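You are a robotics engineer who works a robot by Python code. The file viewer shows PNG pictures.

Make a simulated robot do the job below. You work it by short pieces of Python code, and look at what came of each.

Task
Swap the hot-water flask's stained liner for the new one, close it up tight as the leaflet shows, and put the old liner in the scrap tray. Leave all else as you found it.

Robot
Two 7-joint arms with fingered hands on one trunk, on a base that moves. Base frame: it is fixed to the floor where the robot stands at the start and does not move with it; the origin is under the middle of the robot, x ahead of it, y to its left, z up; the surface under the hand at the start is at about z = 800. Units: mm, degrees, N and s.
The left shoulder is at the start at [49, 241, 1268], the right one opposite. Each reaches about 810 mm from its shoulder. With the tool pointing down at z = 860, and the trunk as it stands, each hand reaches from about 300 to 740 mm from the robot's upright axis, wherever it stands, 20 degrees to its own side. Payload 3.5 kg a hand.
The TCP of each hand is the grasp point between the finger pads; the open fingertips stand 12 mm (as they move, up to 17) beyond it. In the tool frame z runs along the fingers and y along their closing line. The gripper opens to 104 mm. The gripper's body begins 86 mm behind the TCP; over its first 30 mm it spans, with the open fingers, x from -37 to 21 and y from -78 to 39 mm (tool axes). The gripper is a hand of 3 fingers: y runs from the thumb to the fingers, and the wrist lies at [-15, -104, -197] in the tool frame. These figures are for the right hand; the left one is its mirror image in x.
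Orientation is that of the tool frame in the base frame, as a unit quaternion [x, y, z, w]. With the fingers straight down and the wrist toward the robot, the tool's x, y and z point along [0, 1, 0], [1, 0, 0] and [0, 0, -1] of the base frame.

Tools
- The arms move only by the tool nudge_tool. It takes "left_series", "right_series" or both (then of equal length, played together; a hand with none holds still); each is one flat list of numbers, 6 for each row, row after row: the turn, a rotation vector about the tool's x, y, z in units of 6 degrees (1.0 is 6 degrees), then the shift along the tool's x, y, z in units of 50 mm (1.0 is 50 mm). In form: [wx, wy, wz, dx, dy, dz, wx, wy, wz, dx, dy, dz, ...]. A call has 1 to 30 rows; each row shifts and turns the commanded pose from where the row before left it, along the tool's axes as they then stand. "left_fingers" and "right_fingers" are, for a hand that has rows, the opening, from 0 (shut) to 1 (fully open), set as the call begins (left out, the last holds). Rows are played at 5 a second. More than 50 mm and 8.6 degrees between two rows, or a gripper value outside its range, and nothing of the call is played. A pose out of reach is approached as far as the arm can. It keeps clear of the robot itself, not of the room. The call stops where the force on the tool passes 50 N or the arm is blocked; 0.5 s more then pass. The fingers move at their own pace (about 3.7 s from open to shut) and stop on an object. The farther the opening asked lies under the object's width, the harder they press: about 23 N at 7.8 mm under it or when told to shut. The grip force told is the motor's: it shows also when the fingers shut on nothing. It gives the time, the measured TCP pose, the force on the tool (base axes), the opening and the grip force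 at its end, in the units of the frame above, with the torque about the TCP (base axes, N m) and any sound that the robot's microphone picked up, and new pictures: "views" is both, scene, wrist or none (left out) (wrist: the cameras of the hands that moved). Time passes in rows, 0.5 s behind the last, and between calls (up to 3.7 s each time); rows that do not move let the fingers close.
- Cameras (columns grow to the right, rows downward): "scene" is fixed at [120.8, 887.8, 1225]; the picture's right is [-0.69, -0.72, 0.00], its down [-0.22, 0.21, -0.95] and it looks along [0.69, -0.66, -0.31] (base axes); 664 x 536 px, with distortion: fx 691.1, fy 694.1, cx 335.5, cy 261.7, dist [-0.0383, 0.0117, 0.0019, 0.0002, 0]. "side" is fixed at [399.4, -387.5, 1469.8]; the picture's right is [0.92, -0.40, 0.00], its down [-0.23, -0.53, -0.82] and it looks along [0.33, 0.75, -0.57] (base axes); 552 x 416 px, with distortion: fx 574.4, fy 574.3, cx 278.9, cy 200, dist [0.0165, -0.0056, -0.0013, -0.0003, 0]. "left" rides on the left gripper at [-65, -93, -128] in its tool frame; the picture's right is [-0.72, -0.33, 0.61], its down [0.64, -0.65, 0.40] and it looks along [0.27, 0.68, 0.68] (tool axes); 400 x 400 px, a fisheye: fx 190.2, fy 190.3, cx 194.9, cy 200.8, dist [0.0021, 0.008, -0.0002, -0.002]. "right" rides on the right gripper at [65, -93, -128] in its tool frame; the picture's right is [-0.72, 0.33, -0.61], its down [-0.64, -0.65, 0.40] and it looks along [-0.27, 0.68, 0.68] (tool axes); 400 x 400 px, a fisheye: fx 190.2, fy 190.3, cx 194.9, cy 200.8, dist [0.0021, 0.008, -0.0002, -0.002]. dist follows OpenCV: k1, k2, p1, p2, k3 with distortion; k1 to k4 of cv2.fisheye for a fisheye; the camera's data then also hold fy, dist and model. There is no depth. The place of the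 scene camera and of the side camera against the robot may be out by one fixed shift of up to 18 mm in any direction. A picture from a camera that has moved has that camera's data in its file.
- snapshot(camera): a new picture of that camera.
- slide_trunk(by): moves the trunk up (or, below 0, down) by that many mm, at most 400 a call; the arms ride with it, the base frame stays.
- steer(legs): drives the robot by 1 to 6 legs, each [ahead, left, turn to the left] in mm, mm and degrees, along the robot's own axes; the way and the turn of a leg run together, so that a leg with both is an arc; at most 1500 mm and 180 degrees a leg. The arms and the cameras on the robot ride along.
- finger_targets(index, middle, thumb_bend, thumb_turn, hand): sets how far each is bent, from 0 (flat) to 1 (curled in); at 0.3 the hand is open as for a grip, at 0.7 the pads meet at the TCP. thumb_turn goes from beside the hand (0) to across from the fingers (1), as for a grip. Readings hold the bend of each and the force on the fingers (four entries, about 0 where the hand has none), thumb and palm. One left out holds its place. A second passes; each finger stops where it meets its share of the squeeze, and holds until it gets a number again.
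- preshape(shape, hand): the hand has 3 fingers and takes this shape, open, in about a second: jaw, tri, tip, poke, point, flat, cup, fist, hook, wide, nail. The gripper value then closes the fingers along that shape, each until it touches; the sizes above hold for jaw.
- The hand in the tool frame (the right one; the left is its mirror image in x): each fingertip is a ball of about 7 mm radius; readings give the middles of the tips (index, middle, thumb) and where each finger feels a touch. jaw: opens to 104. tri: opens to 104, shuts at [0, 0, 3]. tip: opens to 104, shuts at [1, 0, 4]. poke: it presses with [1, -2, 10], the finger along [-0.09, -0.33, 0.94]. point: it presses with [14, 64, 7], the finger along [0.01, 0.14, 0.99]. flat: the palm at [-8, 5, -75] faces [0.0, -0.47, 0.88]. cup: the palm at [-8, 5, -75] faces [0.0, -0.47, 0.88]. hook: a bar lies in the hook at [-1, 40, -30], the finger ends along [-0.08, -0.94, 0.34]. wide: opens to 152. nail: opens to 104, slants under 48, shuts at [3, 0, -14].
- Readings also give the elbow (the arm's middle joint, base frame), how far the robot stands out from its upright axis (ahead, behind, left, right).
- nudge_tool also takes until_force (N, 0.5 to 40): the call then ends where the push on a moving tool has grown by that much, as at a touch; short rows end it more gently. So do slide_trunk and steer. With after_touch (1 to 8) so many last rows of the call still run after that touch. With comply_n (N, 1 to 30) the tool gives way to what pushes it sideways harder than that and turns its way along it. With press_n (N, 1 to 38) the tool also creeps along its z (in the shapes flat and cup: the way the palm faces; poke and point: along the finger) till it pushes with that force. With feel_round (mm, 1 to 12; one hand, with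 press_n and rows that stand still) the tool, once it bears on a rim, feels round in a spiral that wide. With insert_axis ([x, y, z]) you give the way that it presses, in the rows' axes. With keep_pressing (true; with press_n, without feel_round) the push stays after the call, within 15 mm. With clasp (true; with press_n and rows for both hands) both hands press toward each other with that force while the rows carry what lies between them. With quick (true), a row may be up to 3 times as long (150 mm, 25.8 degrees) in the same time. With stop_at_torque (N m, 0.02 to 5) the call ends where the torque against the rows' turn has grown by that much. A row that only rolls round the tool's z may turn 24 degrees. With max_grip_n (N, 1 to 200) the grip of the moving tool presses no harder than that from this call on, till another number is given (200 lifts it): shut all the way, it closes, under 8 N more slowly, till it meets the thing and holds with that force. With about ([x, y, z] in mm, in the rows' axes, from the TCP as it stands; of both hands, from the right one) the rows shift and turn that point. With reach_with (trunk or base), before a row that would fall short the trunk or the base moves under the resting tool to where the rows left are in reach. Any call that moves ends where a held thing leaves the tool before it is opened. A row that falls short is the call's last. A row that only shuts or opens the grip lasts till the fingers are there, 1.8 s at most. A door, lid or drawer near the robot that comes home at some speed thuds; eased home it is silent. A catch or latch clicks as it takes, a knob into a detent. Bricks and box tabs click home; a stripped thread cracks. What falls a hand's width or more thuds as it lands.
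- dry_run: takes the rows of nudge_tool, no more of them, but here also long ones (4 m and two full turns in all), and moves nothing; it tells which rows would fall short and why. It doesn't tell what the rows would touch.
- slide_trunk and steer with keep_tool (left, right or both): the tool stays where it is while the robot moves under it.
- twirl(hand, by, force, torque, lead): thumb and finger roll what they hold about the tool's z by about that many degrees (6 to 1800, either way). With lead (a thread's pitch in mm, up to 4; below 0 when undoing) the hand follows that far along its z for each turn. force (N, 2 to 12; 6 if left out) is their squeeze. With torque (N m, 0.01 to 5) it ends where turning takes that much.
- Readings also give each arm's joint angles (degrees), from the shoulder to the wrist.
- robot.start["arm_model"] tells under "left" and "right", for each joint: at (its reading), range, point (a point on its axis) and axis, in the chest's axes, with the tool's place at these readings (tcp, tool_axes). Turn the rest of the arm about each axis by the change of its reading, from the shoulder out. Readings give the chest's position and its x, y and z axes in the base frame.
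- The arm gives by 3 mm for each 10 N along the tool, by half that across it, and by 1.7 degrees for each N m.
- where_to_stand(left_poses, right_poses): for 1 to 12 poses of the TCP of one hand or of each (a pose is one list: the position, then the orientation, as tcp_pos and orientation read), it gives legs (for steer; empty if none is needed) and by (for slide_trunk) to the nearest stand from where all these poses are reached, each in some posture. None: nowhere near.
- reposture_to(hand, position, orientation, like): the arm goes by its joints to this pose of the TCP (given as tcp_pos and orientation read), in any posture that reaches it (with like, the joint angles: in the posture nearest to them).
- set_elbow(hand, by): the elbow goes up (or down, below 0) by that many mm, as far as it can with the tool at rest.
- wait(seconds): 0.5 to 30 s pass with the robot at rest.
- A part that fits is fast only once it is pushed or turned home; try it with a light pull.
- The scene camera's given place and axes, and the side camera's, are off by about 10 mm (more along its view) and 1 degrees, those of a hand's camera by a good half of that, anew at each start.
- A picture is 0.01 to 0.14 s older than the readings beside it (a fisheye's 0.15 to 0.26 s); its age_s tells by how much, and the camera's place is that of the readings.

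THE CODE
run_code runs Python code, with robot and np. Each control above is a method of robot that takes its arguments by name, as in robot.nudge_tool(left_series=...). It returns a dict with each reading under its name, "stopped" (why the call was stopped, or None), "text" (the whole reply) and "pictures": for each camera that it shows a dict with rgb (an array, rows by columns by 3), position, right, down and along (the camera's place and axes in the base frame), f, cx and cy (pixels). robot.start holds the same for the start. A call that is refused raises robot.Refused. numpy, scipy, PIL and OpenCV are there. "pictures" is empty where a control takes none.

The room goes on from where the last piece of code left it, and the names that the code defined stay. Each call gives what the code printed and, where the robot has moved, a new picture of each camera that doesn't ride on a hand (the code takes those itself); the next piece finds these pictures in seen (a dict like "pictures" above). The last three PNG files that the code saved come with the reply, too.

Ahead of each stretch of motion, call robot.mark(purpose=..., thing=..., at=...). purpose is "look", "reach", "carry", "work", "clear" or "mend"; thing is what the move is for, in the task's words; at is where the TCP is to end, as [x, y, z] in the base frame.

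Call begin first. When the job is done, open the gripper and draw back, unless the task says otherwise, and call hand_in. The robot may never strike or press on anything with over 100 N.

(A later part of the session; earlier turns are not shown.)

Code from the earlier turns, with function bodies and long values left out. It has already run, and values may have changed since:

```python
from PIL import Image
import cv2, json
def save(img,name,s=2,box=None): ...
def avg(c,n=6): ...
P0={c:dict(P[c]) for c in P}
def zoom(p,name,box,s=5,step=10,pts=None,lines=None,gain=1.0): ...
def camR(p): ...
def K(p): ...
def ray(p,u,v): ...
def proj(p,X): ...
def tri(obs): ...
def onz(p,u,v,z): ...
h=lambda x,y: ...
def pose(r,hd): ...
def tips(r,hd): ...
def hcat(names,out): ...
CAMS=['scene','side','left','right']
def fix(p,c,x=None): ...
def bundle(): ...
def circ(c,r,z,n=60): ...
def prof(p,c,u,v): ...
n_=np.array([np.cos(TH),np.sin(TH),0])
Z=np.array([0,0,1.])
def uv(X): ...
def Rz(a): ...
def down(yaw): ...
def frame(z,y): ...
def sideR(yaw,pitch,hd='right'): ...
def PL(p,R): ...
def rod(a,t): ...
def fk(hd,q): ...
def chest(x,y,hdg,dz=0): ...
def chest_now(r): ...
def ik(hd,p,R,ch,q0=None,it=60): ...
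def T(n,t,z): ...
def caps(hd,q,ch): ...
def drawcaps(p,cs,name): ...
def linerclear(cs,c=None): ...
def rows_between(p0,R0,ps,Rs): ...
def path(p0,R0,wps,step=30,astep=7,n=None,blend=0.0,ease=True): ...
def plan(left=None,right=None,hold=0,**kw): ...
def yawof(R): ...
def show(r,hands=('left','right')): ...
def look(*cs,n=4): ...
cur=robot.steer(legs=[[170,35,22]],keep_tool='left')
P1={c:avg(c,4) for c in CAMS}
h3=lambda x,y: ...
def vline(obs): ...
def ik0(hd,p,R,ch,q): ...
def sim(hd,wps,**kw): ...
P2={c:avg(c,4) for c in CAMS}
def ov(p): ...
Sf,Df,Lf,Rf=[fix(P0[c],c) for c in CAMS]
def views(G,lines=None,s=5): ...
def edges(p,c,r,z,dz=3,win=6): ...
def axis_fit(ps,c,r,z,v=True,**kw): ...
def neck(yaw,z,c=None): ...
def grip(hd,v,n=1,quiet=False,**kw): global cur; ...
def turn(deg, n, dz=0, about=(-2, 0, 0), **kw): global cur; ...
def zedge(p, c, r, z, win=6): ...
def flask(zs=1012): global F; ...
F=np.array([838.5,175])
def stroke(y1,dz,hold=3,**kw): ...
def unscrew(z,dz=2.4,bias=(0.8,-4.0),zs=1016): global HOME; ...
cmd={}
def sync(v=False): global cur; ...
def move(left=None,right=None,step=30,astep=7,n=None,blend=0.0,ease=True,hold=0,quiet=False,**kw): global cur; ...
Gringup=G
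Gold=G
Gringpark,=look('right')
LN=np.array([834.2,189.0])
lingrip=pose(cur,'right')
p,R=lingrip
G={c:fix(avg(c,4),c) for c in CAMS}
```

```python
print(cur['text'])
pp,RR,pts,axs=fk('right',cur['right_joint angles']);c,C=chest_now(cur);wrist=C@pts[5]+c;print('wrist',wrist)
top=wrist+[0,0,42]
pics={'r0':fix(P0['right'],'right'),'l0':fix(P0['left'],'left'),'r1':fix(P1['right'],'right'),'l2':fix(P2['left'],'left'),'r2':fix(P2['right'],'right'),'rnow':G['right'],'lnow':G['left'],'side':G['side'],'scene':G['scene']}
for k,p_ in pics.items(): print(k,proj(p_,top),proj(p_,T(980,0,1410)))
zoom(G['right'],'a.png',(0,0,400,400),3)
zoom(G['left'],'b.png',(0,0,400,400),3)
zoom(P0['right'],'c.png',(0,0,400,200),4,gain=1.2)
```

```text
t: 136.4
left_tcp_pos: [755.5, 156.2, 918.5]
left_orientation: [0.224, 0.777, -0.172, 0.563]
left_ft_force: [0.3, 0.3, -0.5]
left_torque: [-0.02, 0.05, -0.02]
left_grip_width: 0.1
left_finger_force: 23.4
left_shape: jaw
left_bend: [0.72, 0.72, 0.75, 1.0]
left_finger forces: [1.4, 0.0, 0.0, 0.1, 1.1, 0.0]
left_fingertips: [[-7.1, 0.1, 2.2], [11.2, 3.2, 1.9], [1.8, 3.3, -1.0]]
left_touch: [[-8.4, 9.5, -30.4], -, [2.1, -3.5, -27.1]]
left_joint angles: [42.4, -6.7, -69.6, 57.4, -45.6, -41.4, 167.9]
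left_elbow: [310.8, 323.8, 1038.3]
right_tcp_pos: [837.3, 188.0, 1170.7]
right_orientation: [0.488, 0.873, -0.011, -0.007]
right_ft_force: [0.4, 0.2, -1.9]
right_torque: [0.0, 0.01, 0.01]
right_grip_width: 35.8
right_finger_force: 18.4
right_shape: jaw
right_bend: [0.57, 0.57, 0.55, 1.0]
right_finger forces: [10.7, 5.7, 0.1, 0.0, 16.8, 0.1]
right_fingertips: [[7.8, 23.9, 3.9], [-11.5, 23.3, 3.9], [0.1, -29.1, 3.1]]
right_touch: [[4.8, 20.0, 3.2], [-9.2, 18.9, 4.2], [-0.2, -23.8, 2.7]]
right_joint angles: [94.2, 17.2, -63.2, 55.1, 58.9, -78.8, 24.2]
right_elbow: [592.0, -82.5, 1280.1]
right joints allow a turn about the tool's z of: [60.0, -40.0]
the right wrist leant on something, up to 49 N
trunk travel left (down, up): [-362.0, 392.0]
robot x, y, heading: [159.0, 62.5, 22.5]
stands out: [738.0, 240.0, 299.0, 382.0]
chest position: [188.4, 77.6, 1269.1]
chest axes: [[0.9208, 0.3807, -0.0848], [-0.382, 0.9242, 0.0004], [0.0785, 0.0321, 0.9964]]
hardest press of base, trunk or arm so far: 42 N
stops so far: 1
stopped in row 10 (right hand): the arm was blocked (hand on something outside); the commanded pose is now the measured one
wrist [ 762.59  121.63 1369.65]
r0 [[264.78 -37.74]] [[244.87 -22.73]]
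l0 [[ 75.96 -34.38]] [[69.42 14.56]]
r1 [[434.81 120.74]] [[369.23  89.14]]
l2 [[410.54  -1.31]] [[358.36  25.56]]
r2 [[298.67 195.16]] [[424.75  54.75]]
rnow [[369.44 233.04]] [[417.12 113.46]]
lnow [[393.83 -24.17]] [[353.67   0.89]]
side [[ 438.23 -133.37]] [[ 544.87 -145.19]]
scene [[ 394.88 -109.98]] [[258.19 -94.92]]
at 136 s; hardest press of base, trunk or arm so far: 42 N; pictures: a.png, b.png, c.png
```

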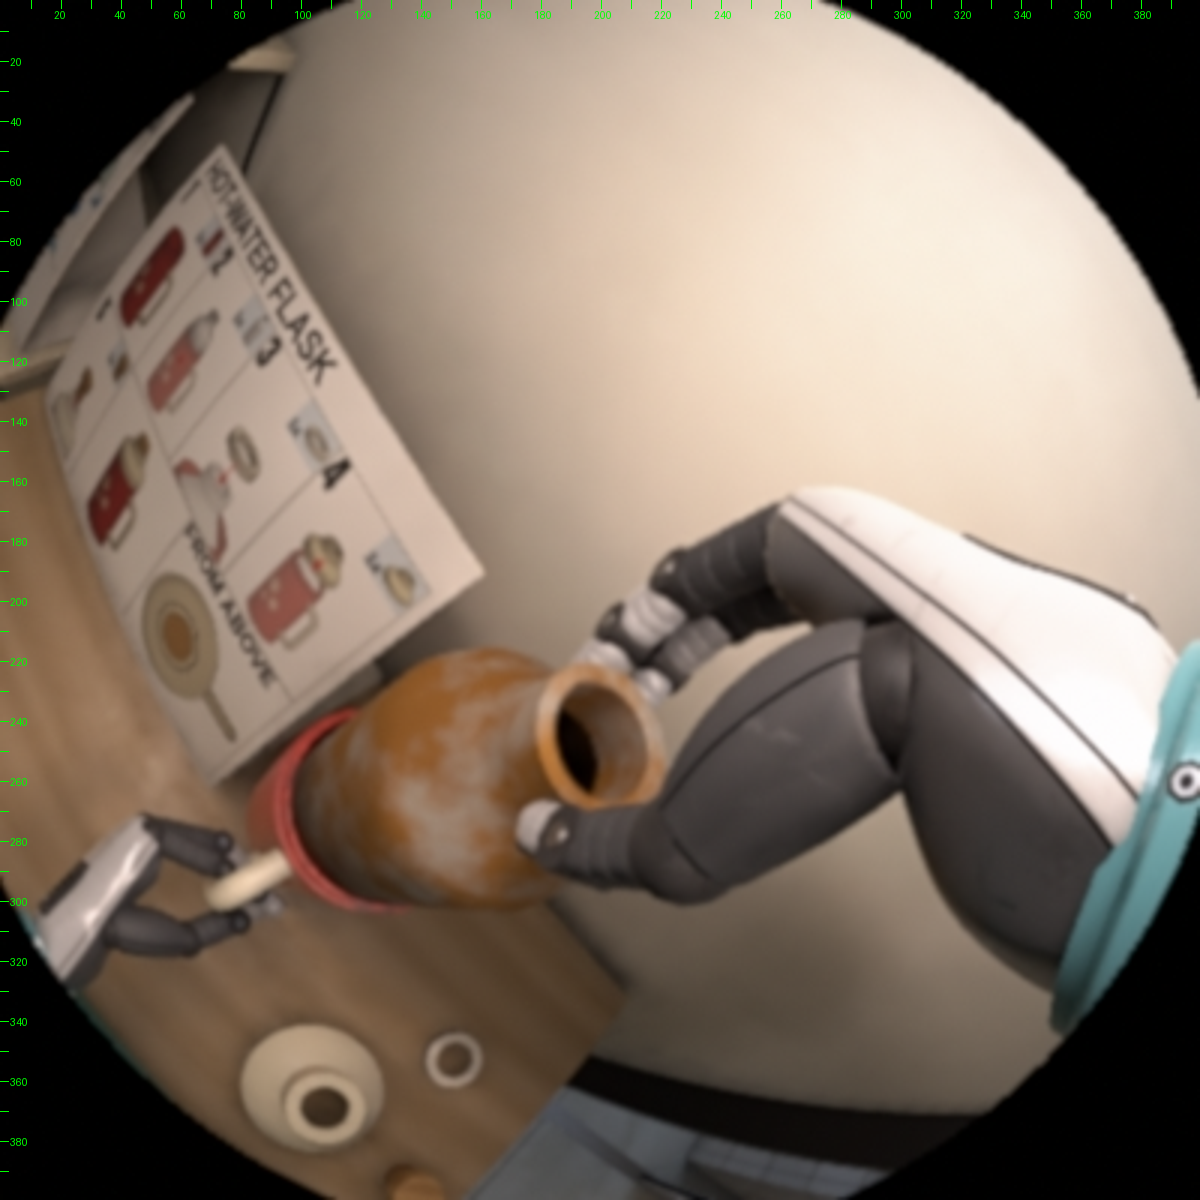

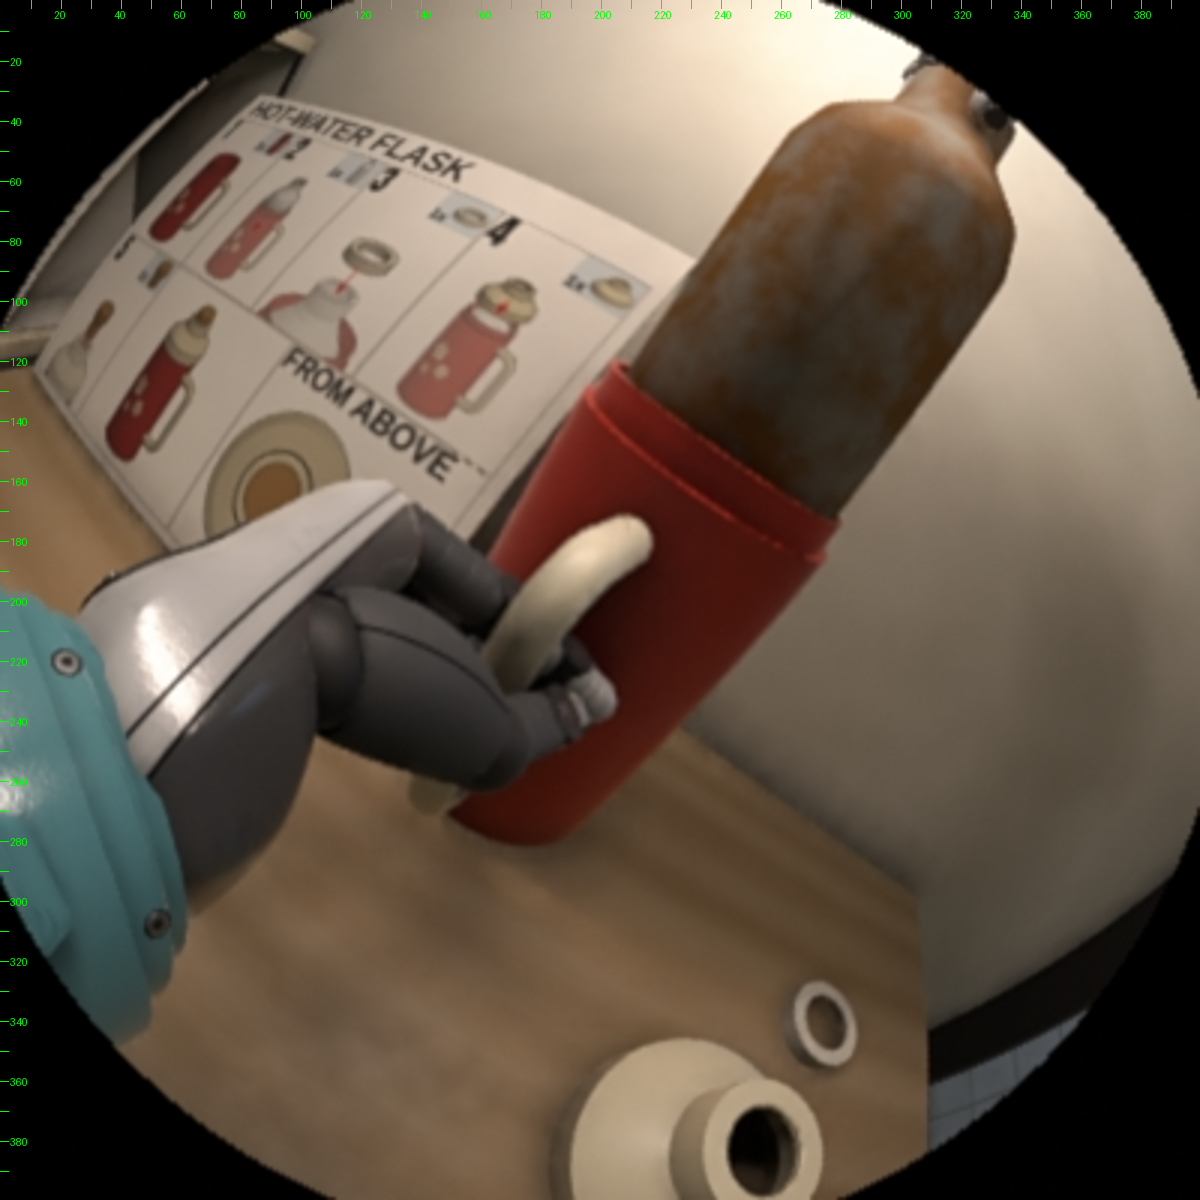

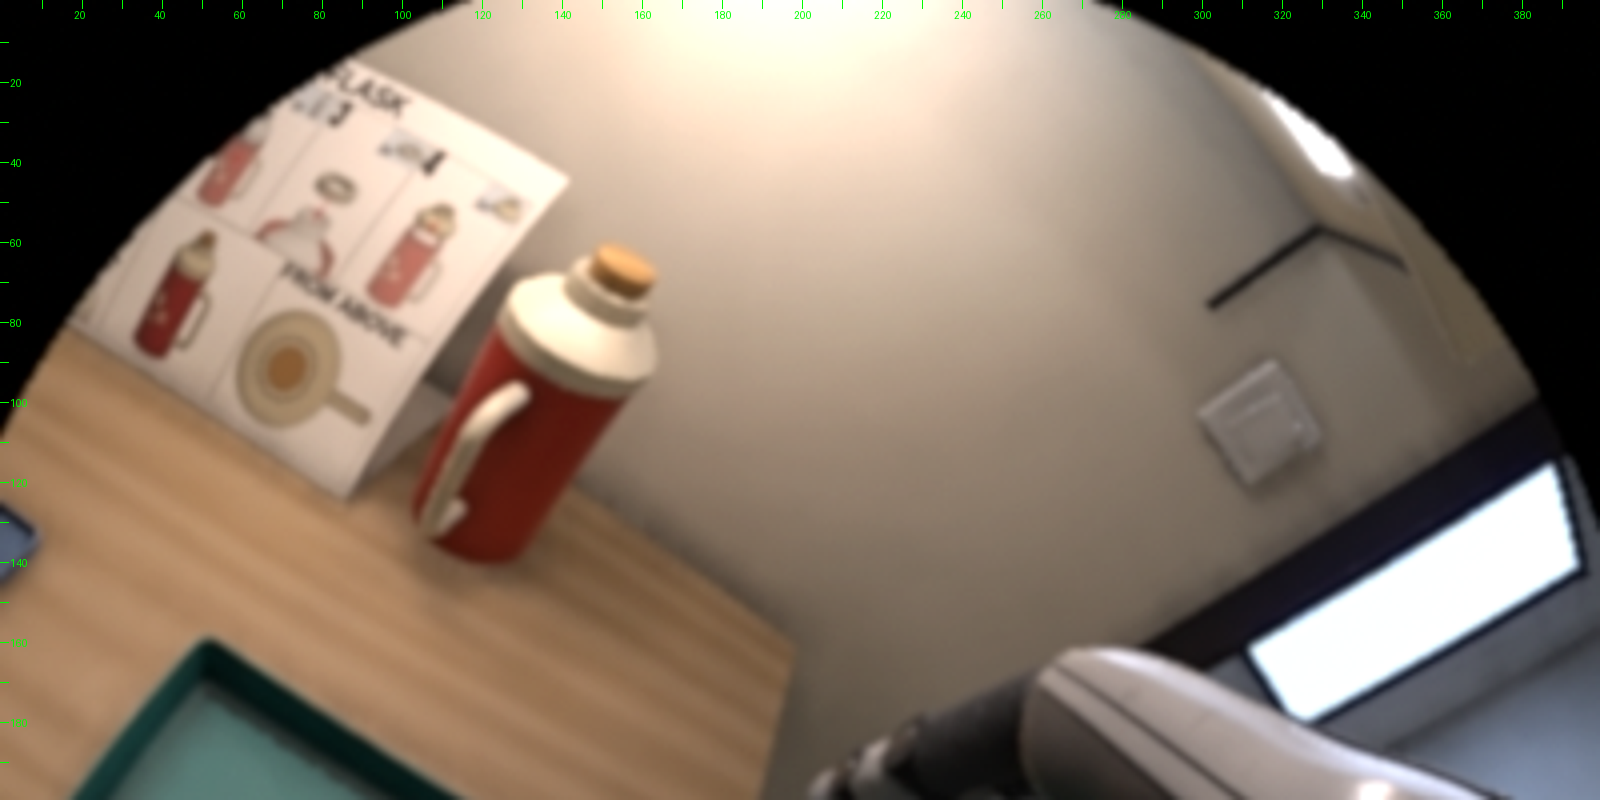

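```python
def onn(p,u,v,n):
    o,d=ray(p,u,v);return o+d*(n-o@n_)/(d@n_)
def ntz(X): return np.r_[uv(X),X[2]]
print('wall foot',[ntz(onz(G['left'],*h3(*q),800.5)) for q in[(690,725),(912,888)]],[ntz(onz(G['right'],*h3(*q),800.5)) for q in[(555,905),(630,988)]],ntz(onz(G['side'],460,265,800.5)),ntz(onz(G['side'],550,325,800.5)))
r0=pics['r0']
for nw in(985,1000):
    b=onn(r0,329,56.5,nw);print('bracket top',ntz(b),'bottom',ntz(onn(r0,301,76,nw)),'wall line',ntz(onn(r0,300,16,nw)))
    for nm,q in dict(armend=(351,66),lampR=(335,42),lampL=(316,24),corner=(367,90),e1=(342,46),e2=(355,70),e3=(362,87),e4=(380,90)).items():
        print('  ',nm,ntz(onz(r0,*q,b[2])),ntz(onz(r0,*q,b[2]-12)))
# undistorted view toward the shelf
def rect(p,target,fov,name,size=1000,gain=1.0):
    a=np.array(target,float)-p['position'];a/=np.linalg.norm(a);r=np.cross(a,Z);r/=np.linalg.norm(r);d=np.cross(a,r)
    g=np.linspace(-1,1,size)*np.tan(np.radians(fov/2));uu,vv=np.meshgrid(g,g)
    X=p['position']+1000*(a+uu[...,None]*r+vv[...,None]*d);m=proj(p,X.reshape(-1,3)).reshape(size,size,2).astype(np.float32)
    Image.fromarray(np.clip(cv2.remap(p['rgb'],m[...,0],m[...,1],cv2.INTER_CUBIC)*gain,0,255).astype(np.uint8)).save(name)
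rect(r0,T(900,-300,1380),50,'a.png',gain=1.6)
zoom(r0,'b.png',(280,0,400,120),9,gain=1.8)
zoom(Sf,'c.png',(360,250,480,400),7,gain=1.6)
```

```text
wall foot [array([991.83, -75.62, 800.5 ]), array([ 986.06, -328.2 ,  800.5 ])] [array([ 992.45, -189.25,  800.5 ]), array([ 995.21, -328.07,  800.5 ])] [995.03  -5.41 800.5 ] [ 998.75 -177.67  800.5 ]
bracket top [ 985.   -328.47 1433.31] bottom [ 985.   -326.5  1314.63] wall line [ 985.   -180.03 1439.43]
   armend [ 844.72 -327.62 1433.31] [ 812.36 -311.95 1421.31]
   lampR [ 854.36 -258.5  1433.31] [ 821.34 -247.52 1421.31]
   lampL [ 894.14 -206.47 1433.31] [ 858.43 -199.01 1421.31]
   corner [ 814.74 -390.08 1433.31] [ 784.41 -370.18 1421.31]
   e1 [ 826.14 -265.93 1433.31] [ 795.04 -254.45 1421.31]
   e2 [ 831.69 -335.82 1433.31] [ 800.21 -319.59 1421.31]
   e3 [ 841.92 -392.06 1433.31] [ 809.75 -372.02 1421.31]
   e4 [ 734.79 -354.95 1433.31] [ 709.89 -337.42 1421.31]
bracket top [1000.   -334.11 1437.61] bottom [1000.   -332.09 1316.04] wall line [1000.   -182.06 1443.87]
   armend [ 856.31 -333.24 1437.61] [ 823.95 -317.56 1425.61]
   lampR [ 866.18 -262.44 1437.61] [ 833.17 -251.45 1425.61]
   lampL [ 906.93 -209.14 1437.61] [ 871.22 -201.68 1425.61]
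   corner [ 825.61 -397.21 1437.61] [ 795.28 -377.31 1425.61]
   e1 [ 837.28 -270.05 1437.61] [ 806.18 -258.56 1425.61]
   e2 [ 842.97 -341.63 1437.61] [ 811.49 -325.4  1425.61]
   e3 [ 853.45 -399.24 1437.61] [ 821.27 -379.2  1425.61]
   e4 [ 743.71 -361.22 1437.61] [ 718.81 -343.7  1425.61]
at 136 s; hardest press of base, trunk or arm so far: 42 N; pictures: a.png, b.png, c.png
```

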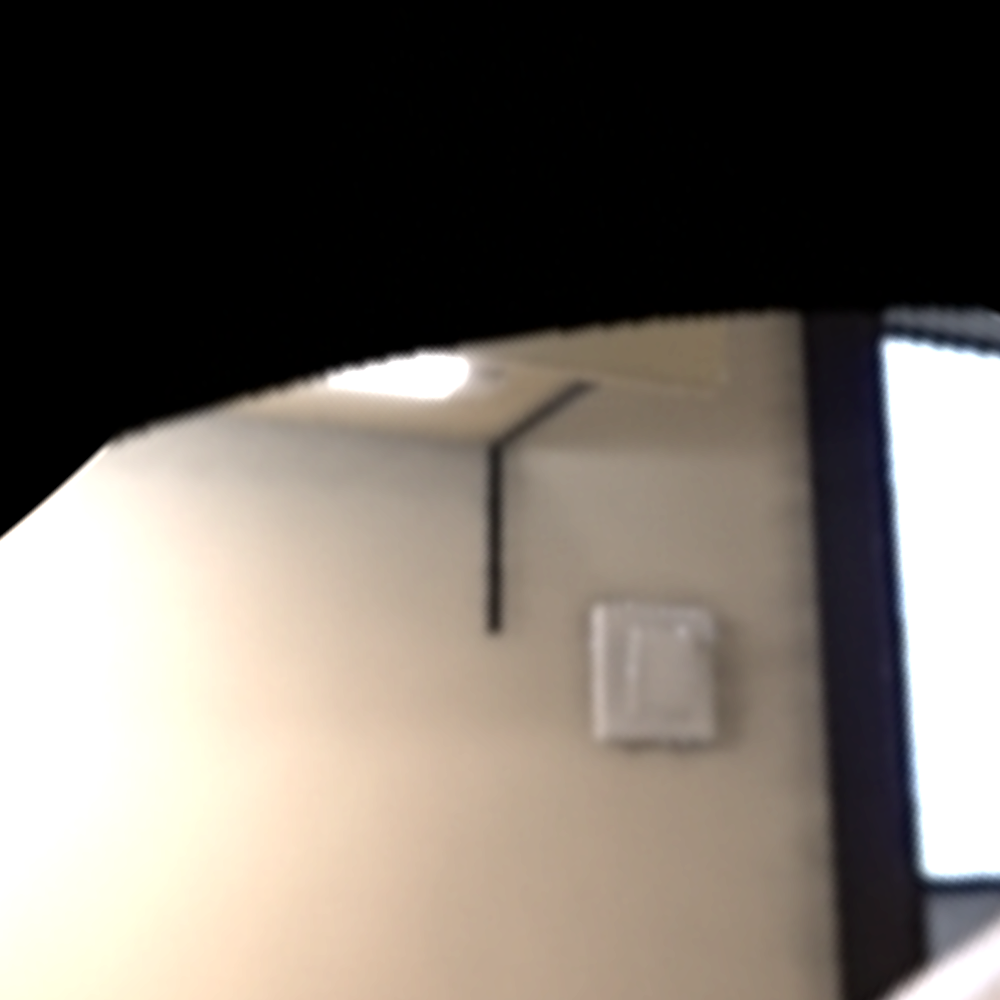

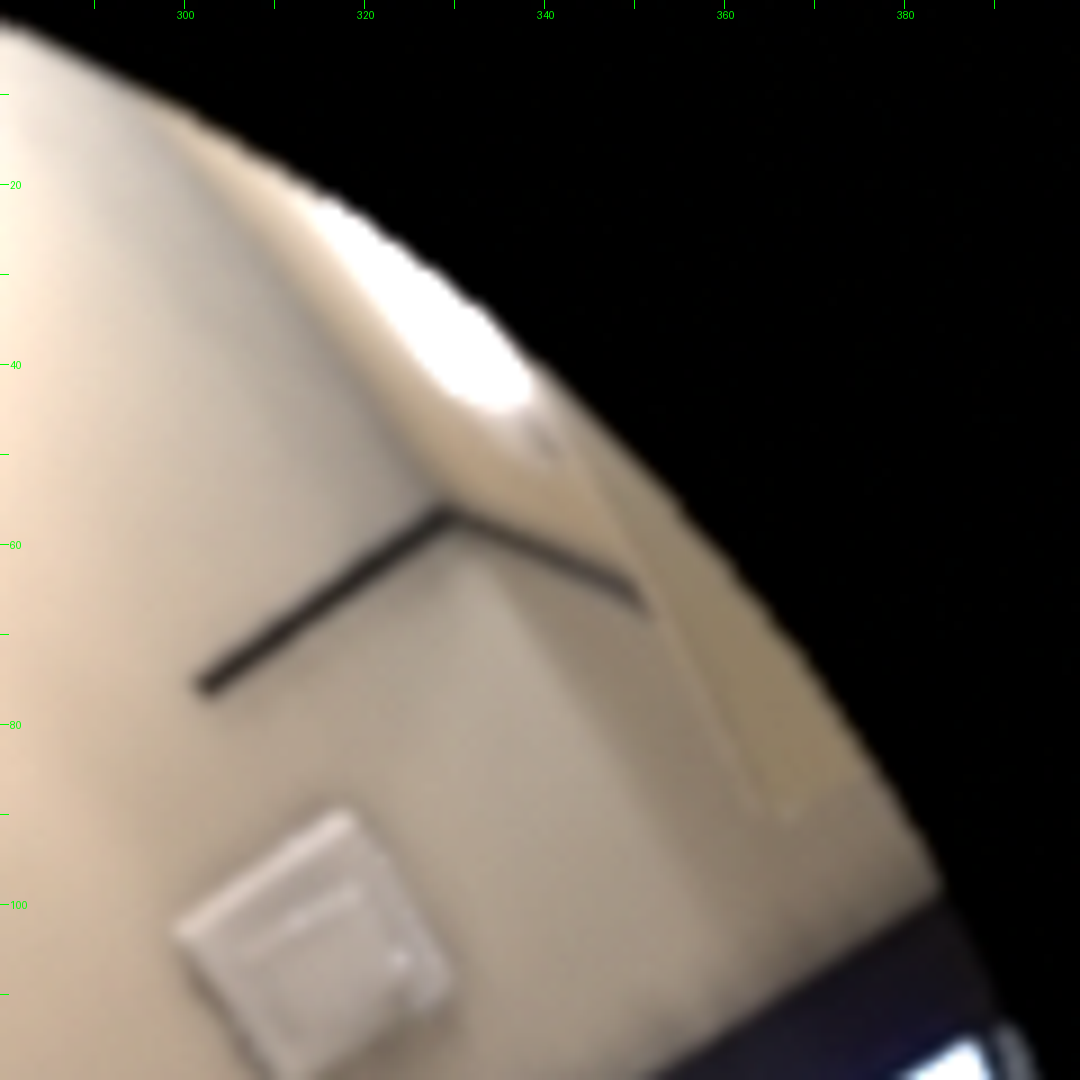

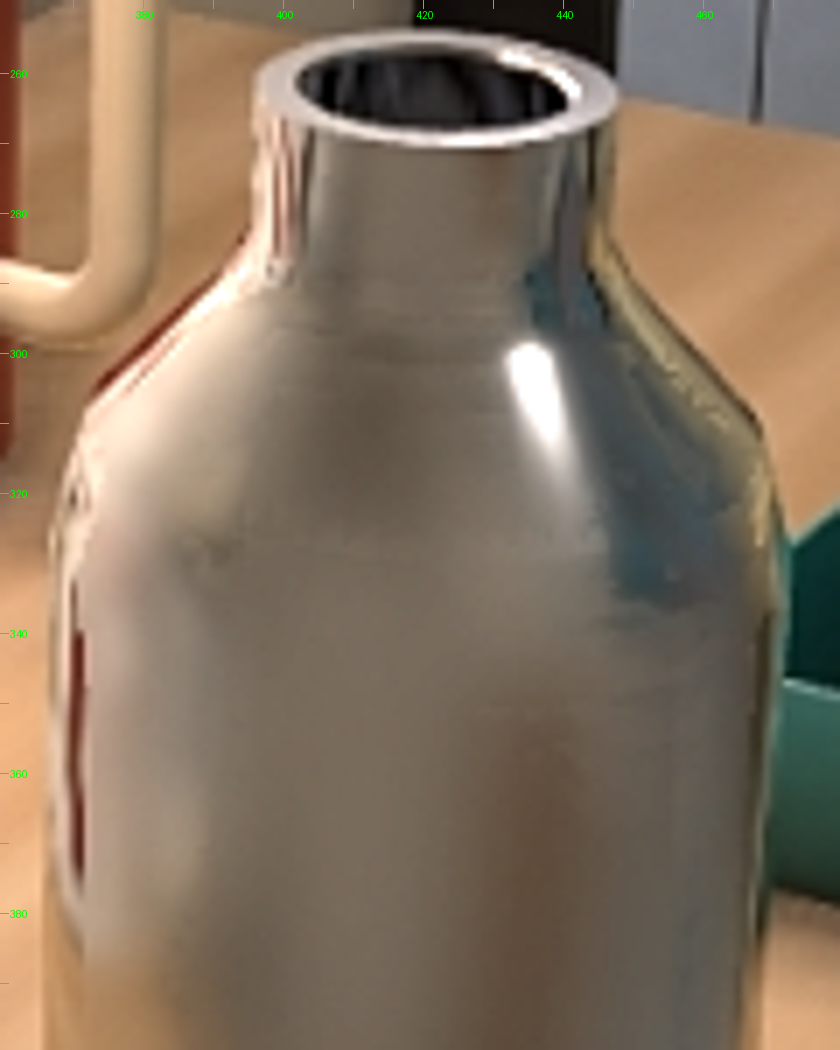

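```python
print('switch bottom left: scene',ntz(onn(Sf,387,21,992)),'right',ntz(onn(r0,298.5,102.5,992)))
print('switch bottom right: scene',ntz(onn(Sf,411,23,985)),'right',ntz(onn(r0,312,121,985)))
for q in[(345,55),(352,66),(358,77),(364,89)]:
    print([ntz(onn(r0,*q,nn)).round() for nn in(700,740,770,800,830)])
print('wrist',ntz(wrist),'axis6',C@axs[5],'flask',uv(F))
ch=chest_now(cur)
F2=T(735,10,0)[:2];dF=np.r_[F2-F,0];print(F2,dF)
pl,Rl=pose(cur,'left');pr_,Rr_=pose(cur,'right')
wl=[(pl+dF,None)];wr=[(pr_+dF+[0,0,-50],None)]
sim('left',wl);sim('right',wr)
print(robot.dry_run(**plan(wl,wr,step=10))['text'])
zoom(Gringup['scene'],'a.png',(330,0,460,100),8,gain=1.4)
zoom(Gold['side'],'b.png',(170,200,380,320),6,gain=1.4,lines=[proj(Gold['side'],circ((C@fk('left',cur['left_joint angles'])[2][5]+c)[:2],40,(C@fk('left',cur['left_joint angles'])[2][5]+c)[2]))])
```

```text
switch bottom left: scene [ 992.   -391.78 1252.42] right [ 992.   -398.43 1252.2 ]
switch bottom right: scene [ 985.   -477.17 1249.01] right [ 985.   -483.24 1253.2 ]
[array([ 700., -235., 1380.]), array([ 740., -252., 1395.]), array([ 770., -264., 1406.]), array([ 800., -277., 1417.]), array([ 830., -289., 1429.])]
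[array([ 700., -259., 1382.]), array([ 740., -278., 1397.]), array([ 770., -293., 1408.]), array([ 800., -307., 1419.]), array([ 830., -322., 1430.])]
[array([ 700., -282., 1382.]), array([ 740., -305., 1397.]), array([ 770., -321., 1408.]), array([ 800., -338., 1420.]), array([ 830., -355., 1431.])]
[array([ 700., -309., 1383.]), array([ 740., -335., 1398.]), array([ 770., -354., 1409.]), array([ 800., -374., 1421.]), array([ 830., -393., 1432.])]
wrist [ 771.53  -32.85 1369.65] axis6 [ 0.76 -0.6   0.23] flask [851.6   17.64]
[718.25 156.33] [-112.73  -30.74    0.  ]
left [741. 153. 919.] [ 40.  -5. -70.  63. -45. -44. 166.] 0.0 [ 302.  329. 1030.] 67
left [693. 140. 919.] [ 35.   0. -72.  76. -46. -51. 162.] 0.0 [ 270.  343. 1010.] 83
left [650. 128. 919.] [ 30.   3. -74.  85. -48. -56. 160.] 0.0 [244. 349. 996.] 105
left [642. 126. 919.] [ 29.   4. -75.  87. -48. -57. 160.] 0.0 [238. 350. 994.] 110
right [ 824.  184. 1165.] [ 93.  20. -63.  62.  58. -80.  28.] 0.0 [ 599.  -97. 1269.] 387
right [ 776.  171. 1144.] [ 88.  27. -64.  82.  57. -84.  39.] 0.0 [ 601. -137. 1245.] 355
right [ 733.  160. 1125.] [ 84.  32. -64.  96.  56. -87.  47.] 0.0 [ 598. -162. 1230.] 331
right [ 725.  157. 1121.] [ 84.  33. -64.  99.  55. -88.  49.] 0.0 [ 597. -166. 1227.] 326
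every row is in reach
left fingertips at the last pose, as now bent (base frame): [[645.0, 122.0, 925.0], [641.0, 127.0, 908.0], [641.0, 128.0, 918.0]]
right fingertips at the last pose, as now bent (base frame): [[740.0, 175.0, 1117.0], [748.0, 159.0, 1117.0], [698.0, 141.0, 1119.0]]
at 136 s; hardest press of base, trunk or arm so far: 42 N; pictures: scene, side, a.png, b.png
```

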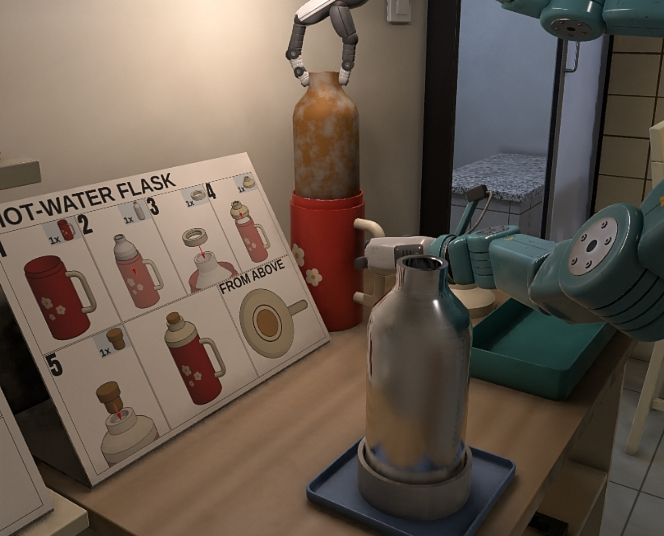

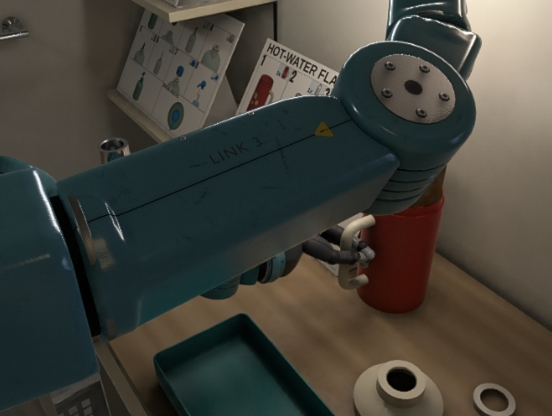

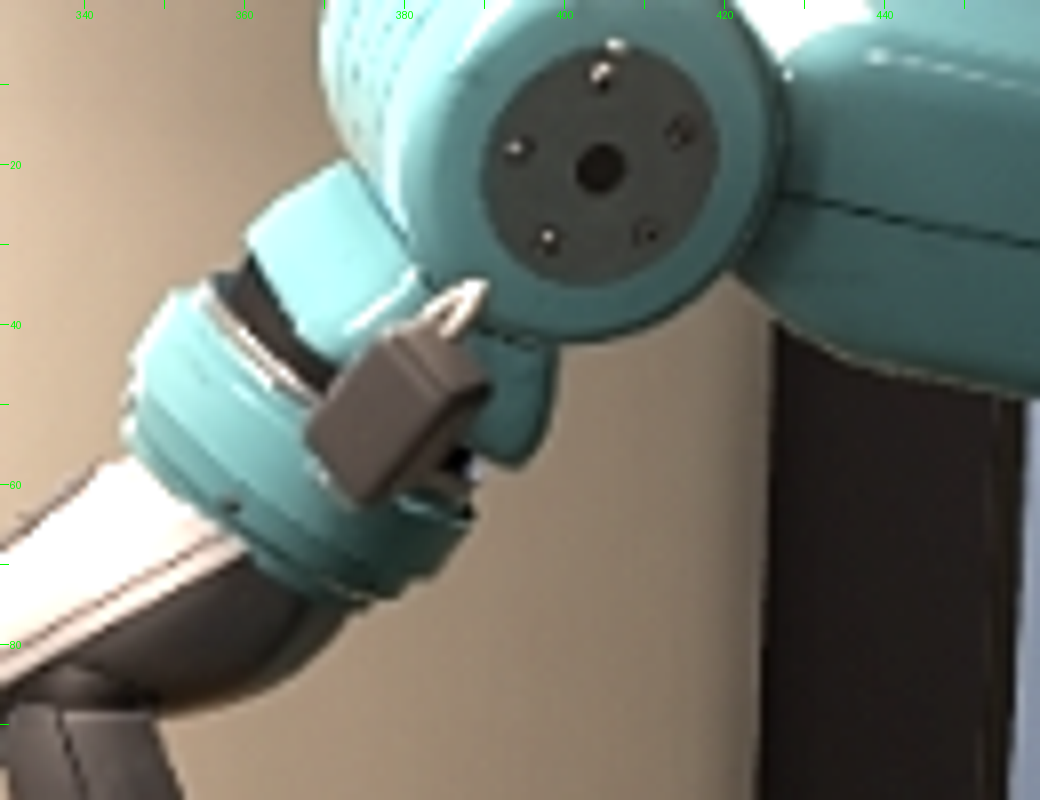

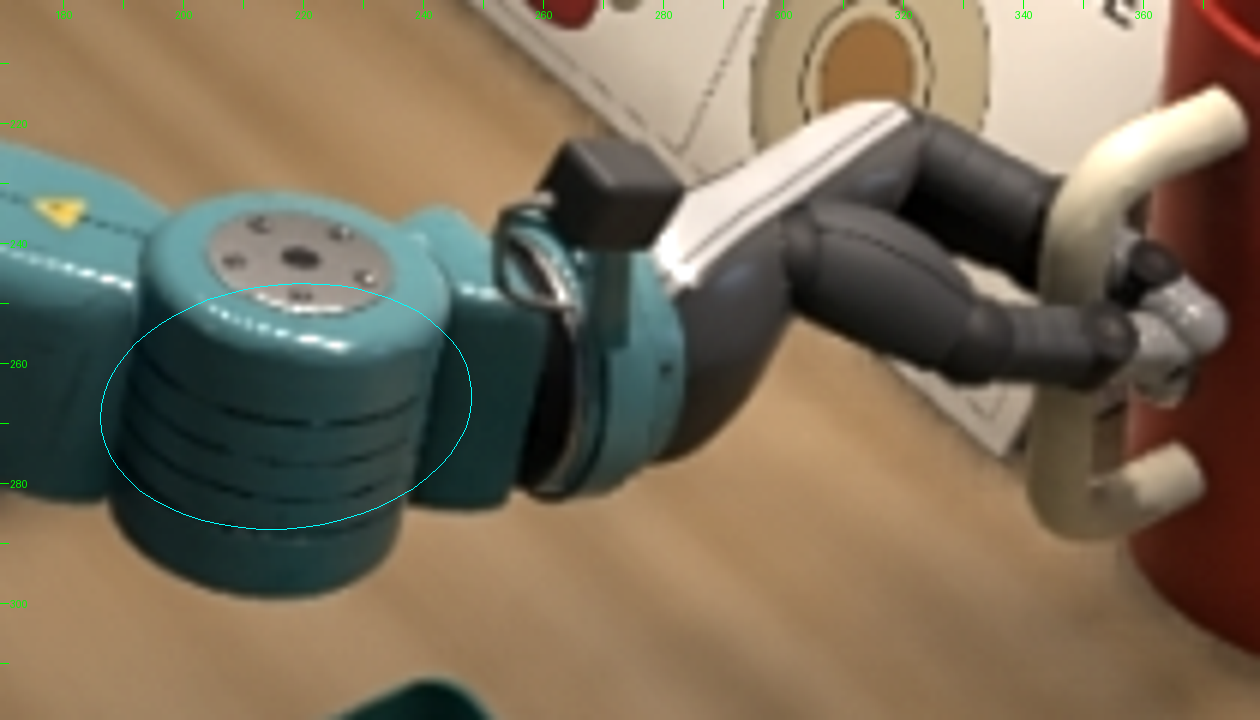

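```python
robot.mark(purpose='mend',thing='hot-water flask',at=[float(F2[0]),float(F2[1]),1140])
cmd.clear();cur.pop('_s',None);sync(True)
move(right=[(np.array([833.5,188.8,1140]),down(32))],step=9)
flask(0)
pl,Rl=pose(cur,'left');pr_,Rr_=pose(cur,'right')
d1=dF*0.25
move([(pl+d1-3*n_,None)],[(pr_+d1,None)],step=7)
F=F+d1[:2];flask(0)
G={c:fix(avg(c,4),c) for c in CAMS}
axis_fit([G['scene'],G['left']],F,56,900)
zoom(G['scene'],'a.png',(270,60,430,350),4);zoom(G['left'],'b.png',(100,0,400,300),3)
```

```text
settled left [755.25 157.32 918.86] read [754.65 156.39 919.24] -> [754.95 156.85 919.05]
settled right [ 837.91  187.9  1171.81] read [ 837.6   187.95 1171.26] -> [ 837.76  187.93 1171.53]
t 138.0 stopped: None {'left_touch': [[-8.6, 9.9, -36.1], None, [1.9, -4.0, -28.4]], 'right_touch': [[4.8, 20.2, 3.8], [-9.2, 19.3, 4.1], [0.5, -23.6, 2.8]], "right joints allow a turn about the tool's z of": [60.0, -50.0], 'the right wrist leant on something, up to 15 N': '', 'hardest press of base, trunk or arm so far': '42 N', 'stops so far': 1}
  right [ 831.4  187.2 1140.6] z [0.008, -0.002, -1.0] yaw 32.1 F [ 0.1  0.3 -3.3] T [-0.08  0.06  0.02] w 35.8 g 17.9 [10.6  5.7  0.   0.  17.2  0. ]
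     q [ 89.7  19.9 -63.9  62.1  56.  -76.   27.8] el [ 594.1  -99.8 1254.2] tips [[7.8, 23.9, 3.9], [-11.5, 23.3, 3.9], [0.1, -29.1, 3.1]]
axis z 982 [826.22 188.21] res [0. 0.] r [56.12 56.28]
t 139.9 stopped: None {'left_touch': [[-8.1, 8.6, -37.2], None, [1.5, -5.8, -30.1]], 'right_touch': [[3.4, 21.0, 3.9], [-9.1, 20.1, 4.2], [0.3, -24.5, 2.8]], "left joints allow a turn about the tool's z of": [20.0, -180.0], "right joints allow a turn about the tool's z of": [80.0, -60.0], 'hardest press of base, trunk or arm so far': '42 N', 'stops so far': 1}
  left [722.7 147.5 921.4] z [0.795, -0.522, -0.309] yaw 57.0 F [ 1.5 -0.6  0.3] T [-0.04  0.03 -0.04] w 0.1 g 23.4 [7.8 0.1 0.1 0.  6.3 0. ]
     q [ 42.1  -1.7 -76.4  68.1 -41.4 -49.3 167.9] el [ 298.8  346.6 1033.7] tips [[-6.1, -1.1, 2.7], [12.3, 4.3, 2.5], [2.2, 3.9, -1.1]]
  right [ 803.9  180.6 1141.7] z [0.006, -0.001, -1.0] yaw 32.1 F [-1.4 -0.9 -4. ] T [0.   0.16 0.03] w 35.4 g 18.3 [12.3  6.1  0.   0.1 17.5  0. ]
     q [ 88.1  24.2 -63.7  73.8  55.4 -79.9  34. ] el [ 595.3 -121.1 1243.7] tips [[5.2, 24.7, 3.6], [-11.5, 23.3, 3.9], [0.8, -28.6, 3.4]]
axis z 982 [795.31 183.73] res [-0.  0.] r [56.21 56.51]
axis z 900 [788.7  180.61] res [ 0. -0.] r [58.43 53.62]
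at 140 s; hardest press of base, trunk or arm so far: 42 N; pictures: scene, side, a.png, b.png
```

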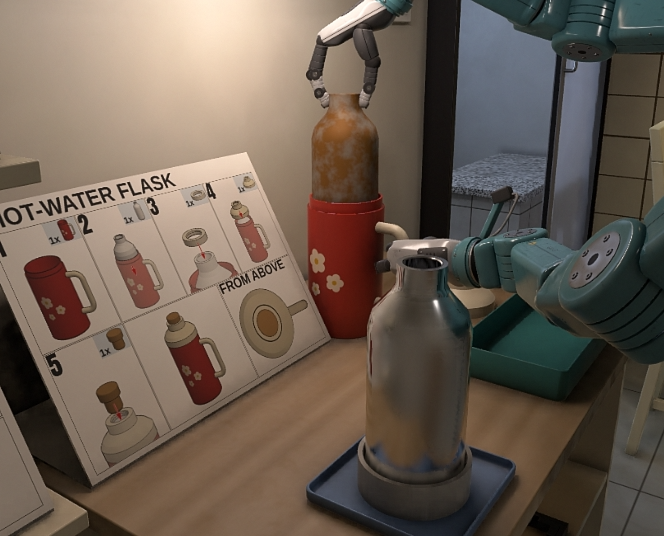

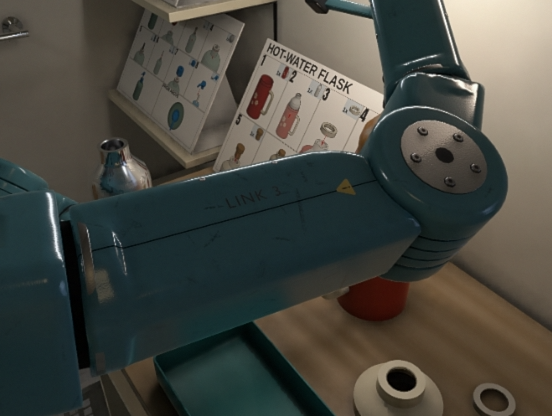

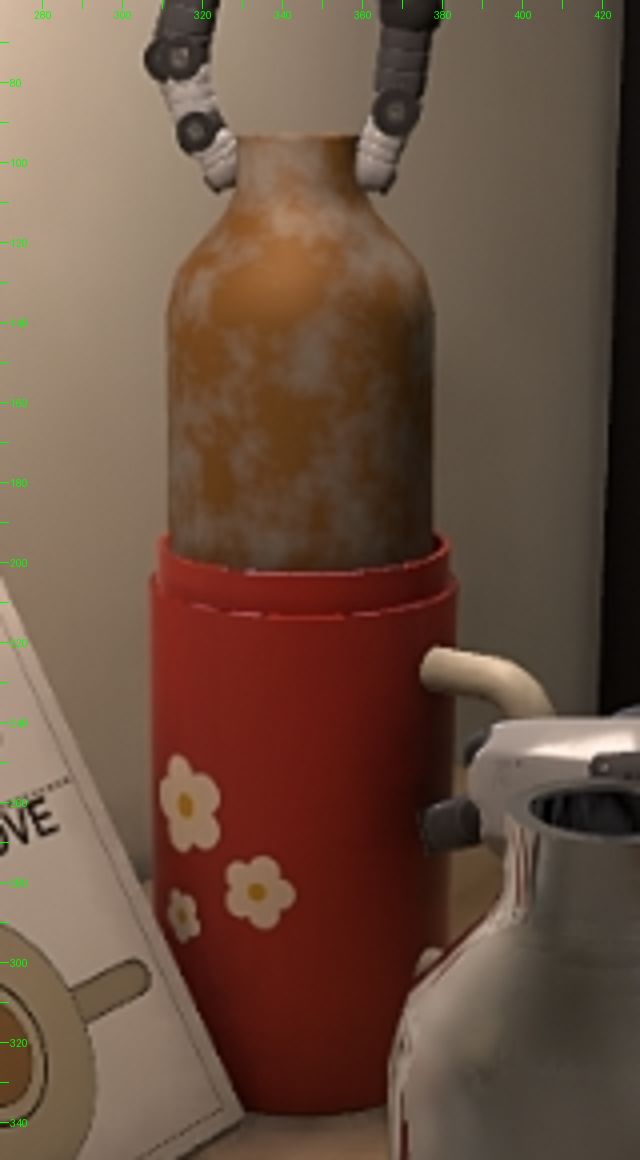

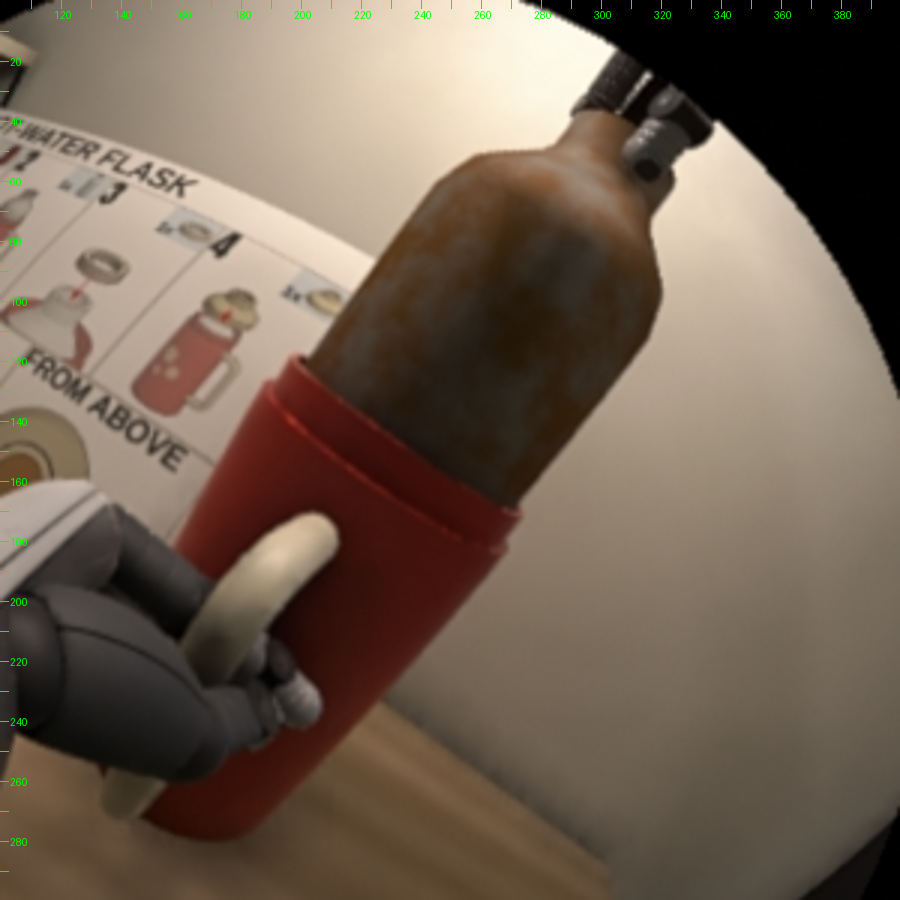

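```python
F2=T(735,4,0)[:2]
sync();pl,Rl=pose(cur,'left')
move([(pl+T(-81,-15,0),None)],[neck(32,1141,F2)],step=9)
F=F2.copy()
G={c:fix(avg(c,4),c) for c in CAMS}
F=axis_fit([G['scene'],G['left']],F,56,982,dz=4,win=9)
L2=axis_fit([G['scene'],G['left']],F,48,1060,dz=4,win=9);axis_fit([G['scene'],G['left']],F,48,1020,dz=4,win=9)
zoom(G['scene'],'a.png',(320,60,480,350),4);zoom(G['left'],'b.png',(0,0,400,400),3);zoom(G['right'],'c.png',(0,0,400,400),3)
```

```text
t 142.8 stopped: None {'left_touch': [[-8.7, 8.4, -36.3], None, [1.0, -6.6, -31.1]], 'right_touch': [[3.5, 20.9, 4.1], [-9.1, 20.2, 3.8], [-0.3, -23.9, 3.3]], "left joints allow a turn about the tool's z of": [340.0, -70.0], "right joints allow a turn about the tool's z of": [120.0, -120.0], 'hardest press of base, trunk or arm so far': '42 N', 'stops so far': 1}
  left [647.  117.  919.8] z [0.796, -0.52, -0.309] yaw 57.1 F [-0.8 -0.1  0.6] T [-0.1   0.05  0.01] w 0.1 g 23.1 [10.9  0.   0.   0.1 11.4  0.1]
     q [ 31.2   2.2 -76.5  84.3 -47.1 -58.1 161.5] el [246.8 345.7 998.2] tips [[-8.2, -1.1, 2.2], [10.7, 2.2, 2.7], [1.0, 3.5, -1.8]]
  right [ 719.   151.5 1140.8] z [0.004, 0.011, -1.0] yaw 32.1 F [-0.3  0.3 -3.7] T [ 0.   -0.04 -0.03] w 34.6 g 18.1 [11.5  6.7  0.   0.  16.7  0. ]
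     q [ 84.7  34.2 -63.  101.5  56.  -88.7  49.2] el [ 596.7 -176.  1230.7] tips [[6.1, 23.5, 4.9], [-12.1, 22.8, 4.5], [0.6, -28.9, 2.7]]
axis z 982 [714.81 158.1 ] res [0. 0.] r [56.47 55.83]
axis z 1060 [712.99 152.8 ] res [0. 0.] r [45.99 46.99]
axis z 1020 [715.4 155.4] res [-0.  0.] r [48.32 47.63]
at 143 s; hardest press of base, trunk or arm so far: 42 N; pictures: scene, side, a.png, b.png, c.png
```

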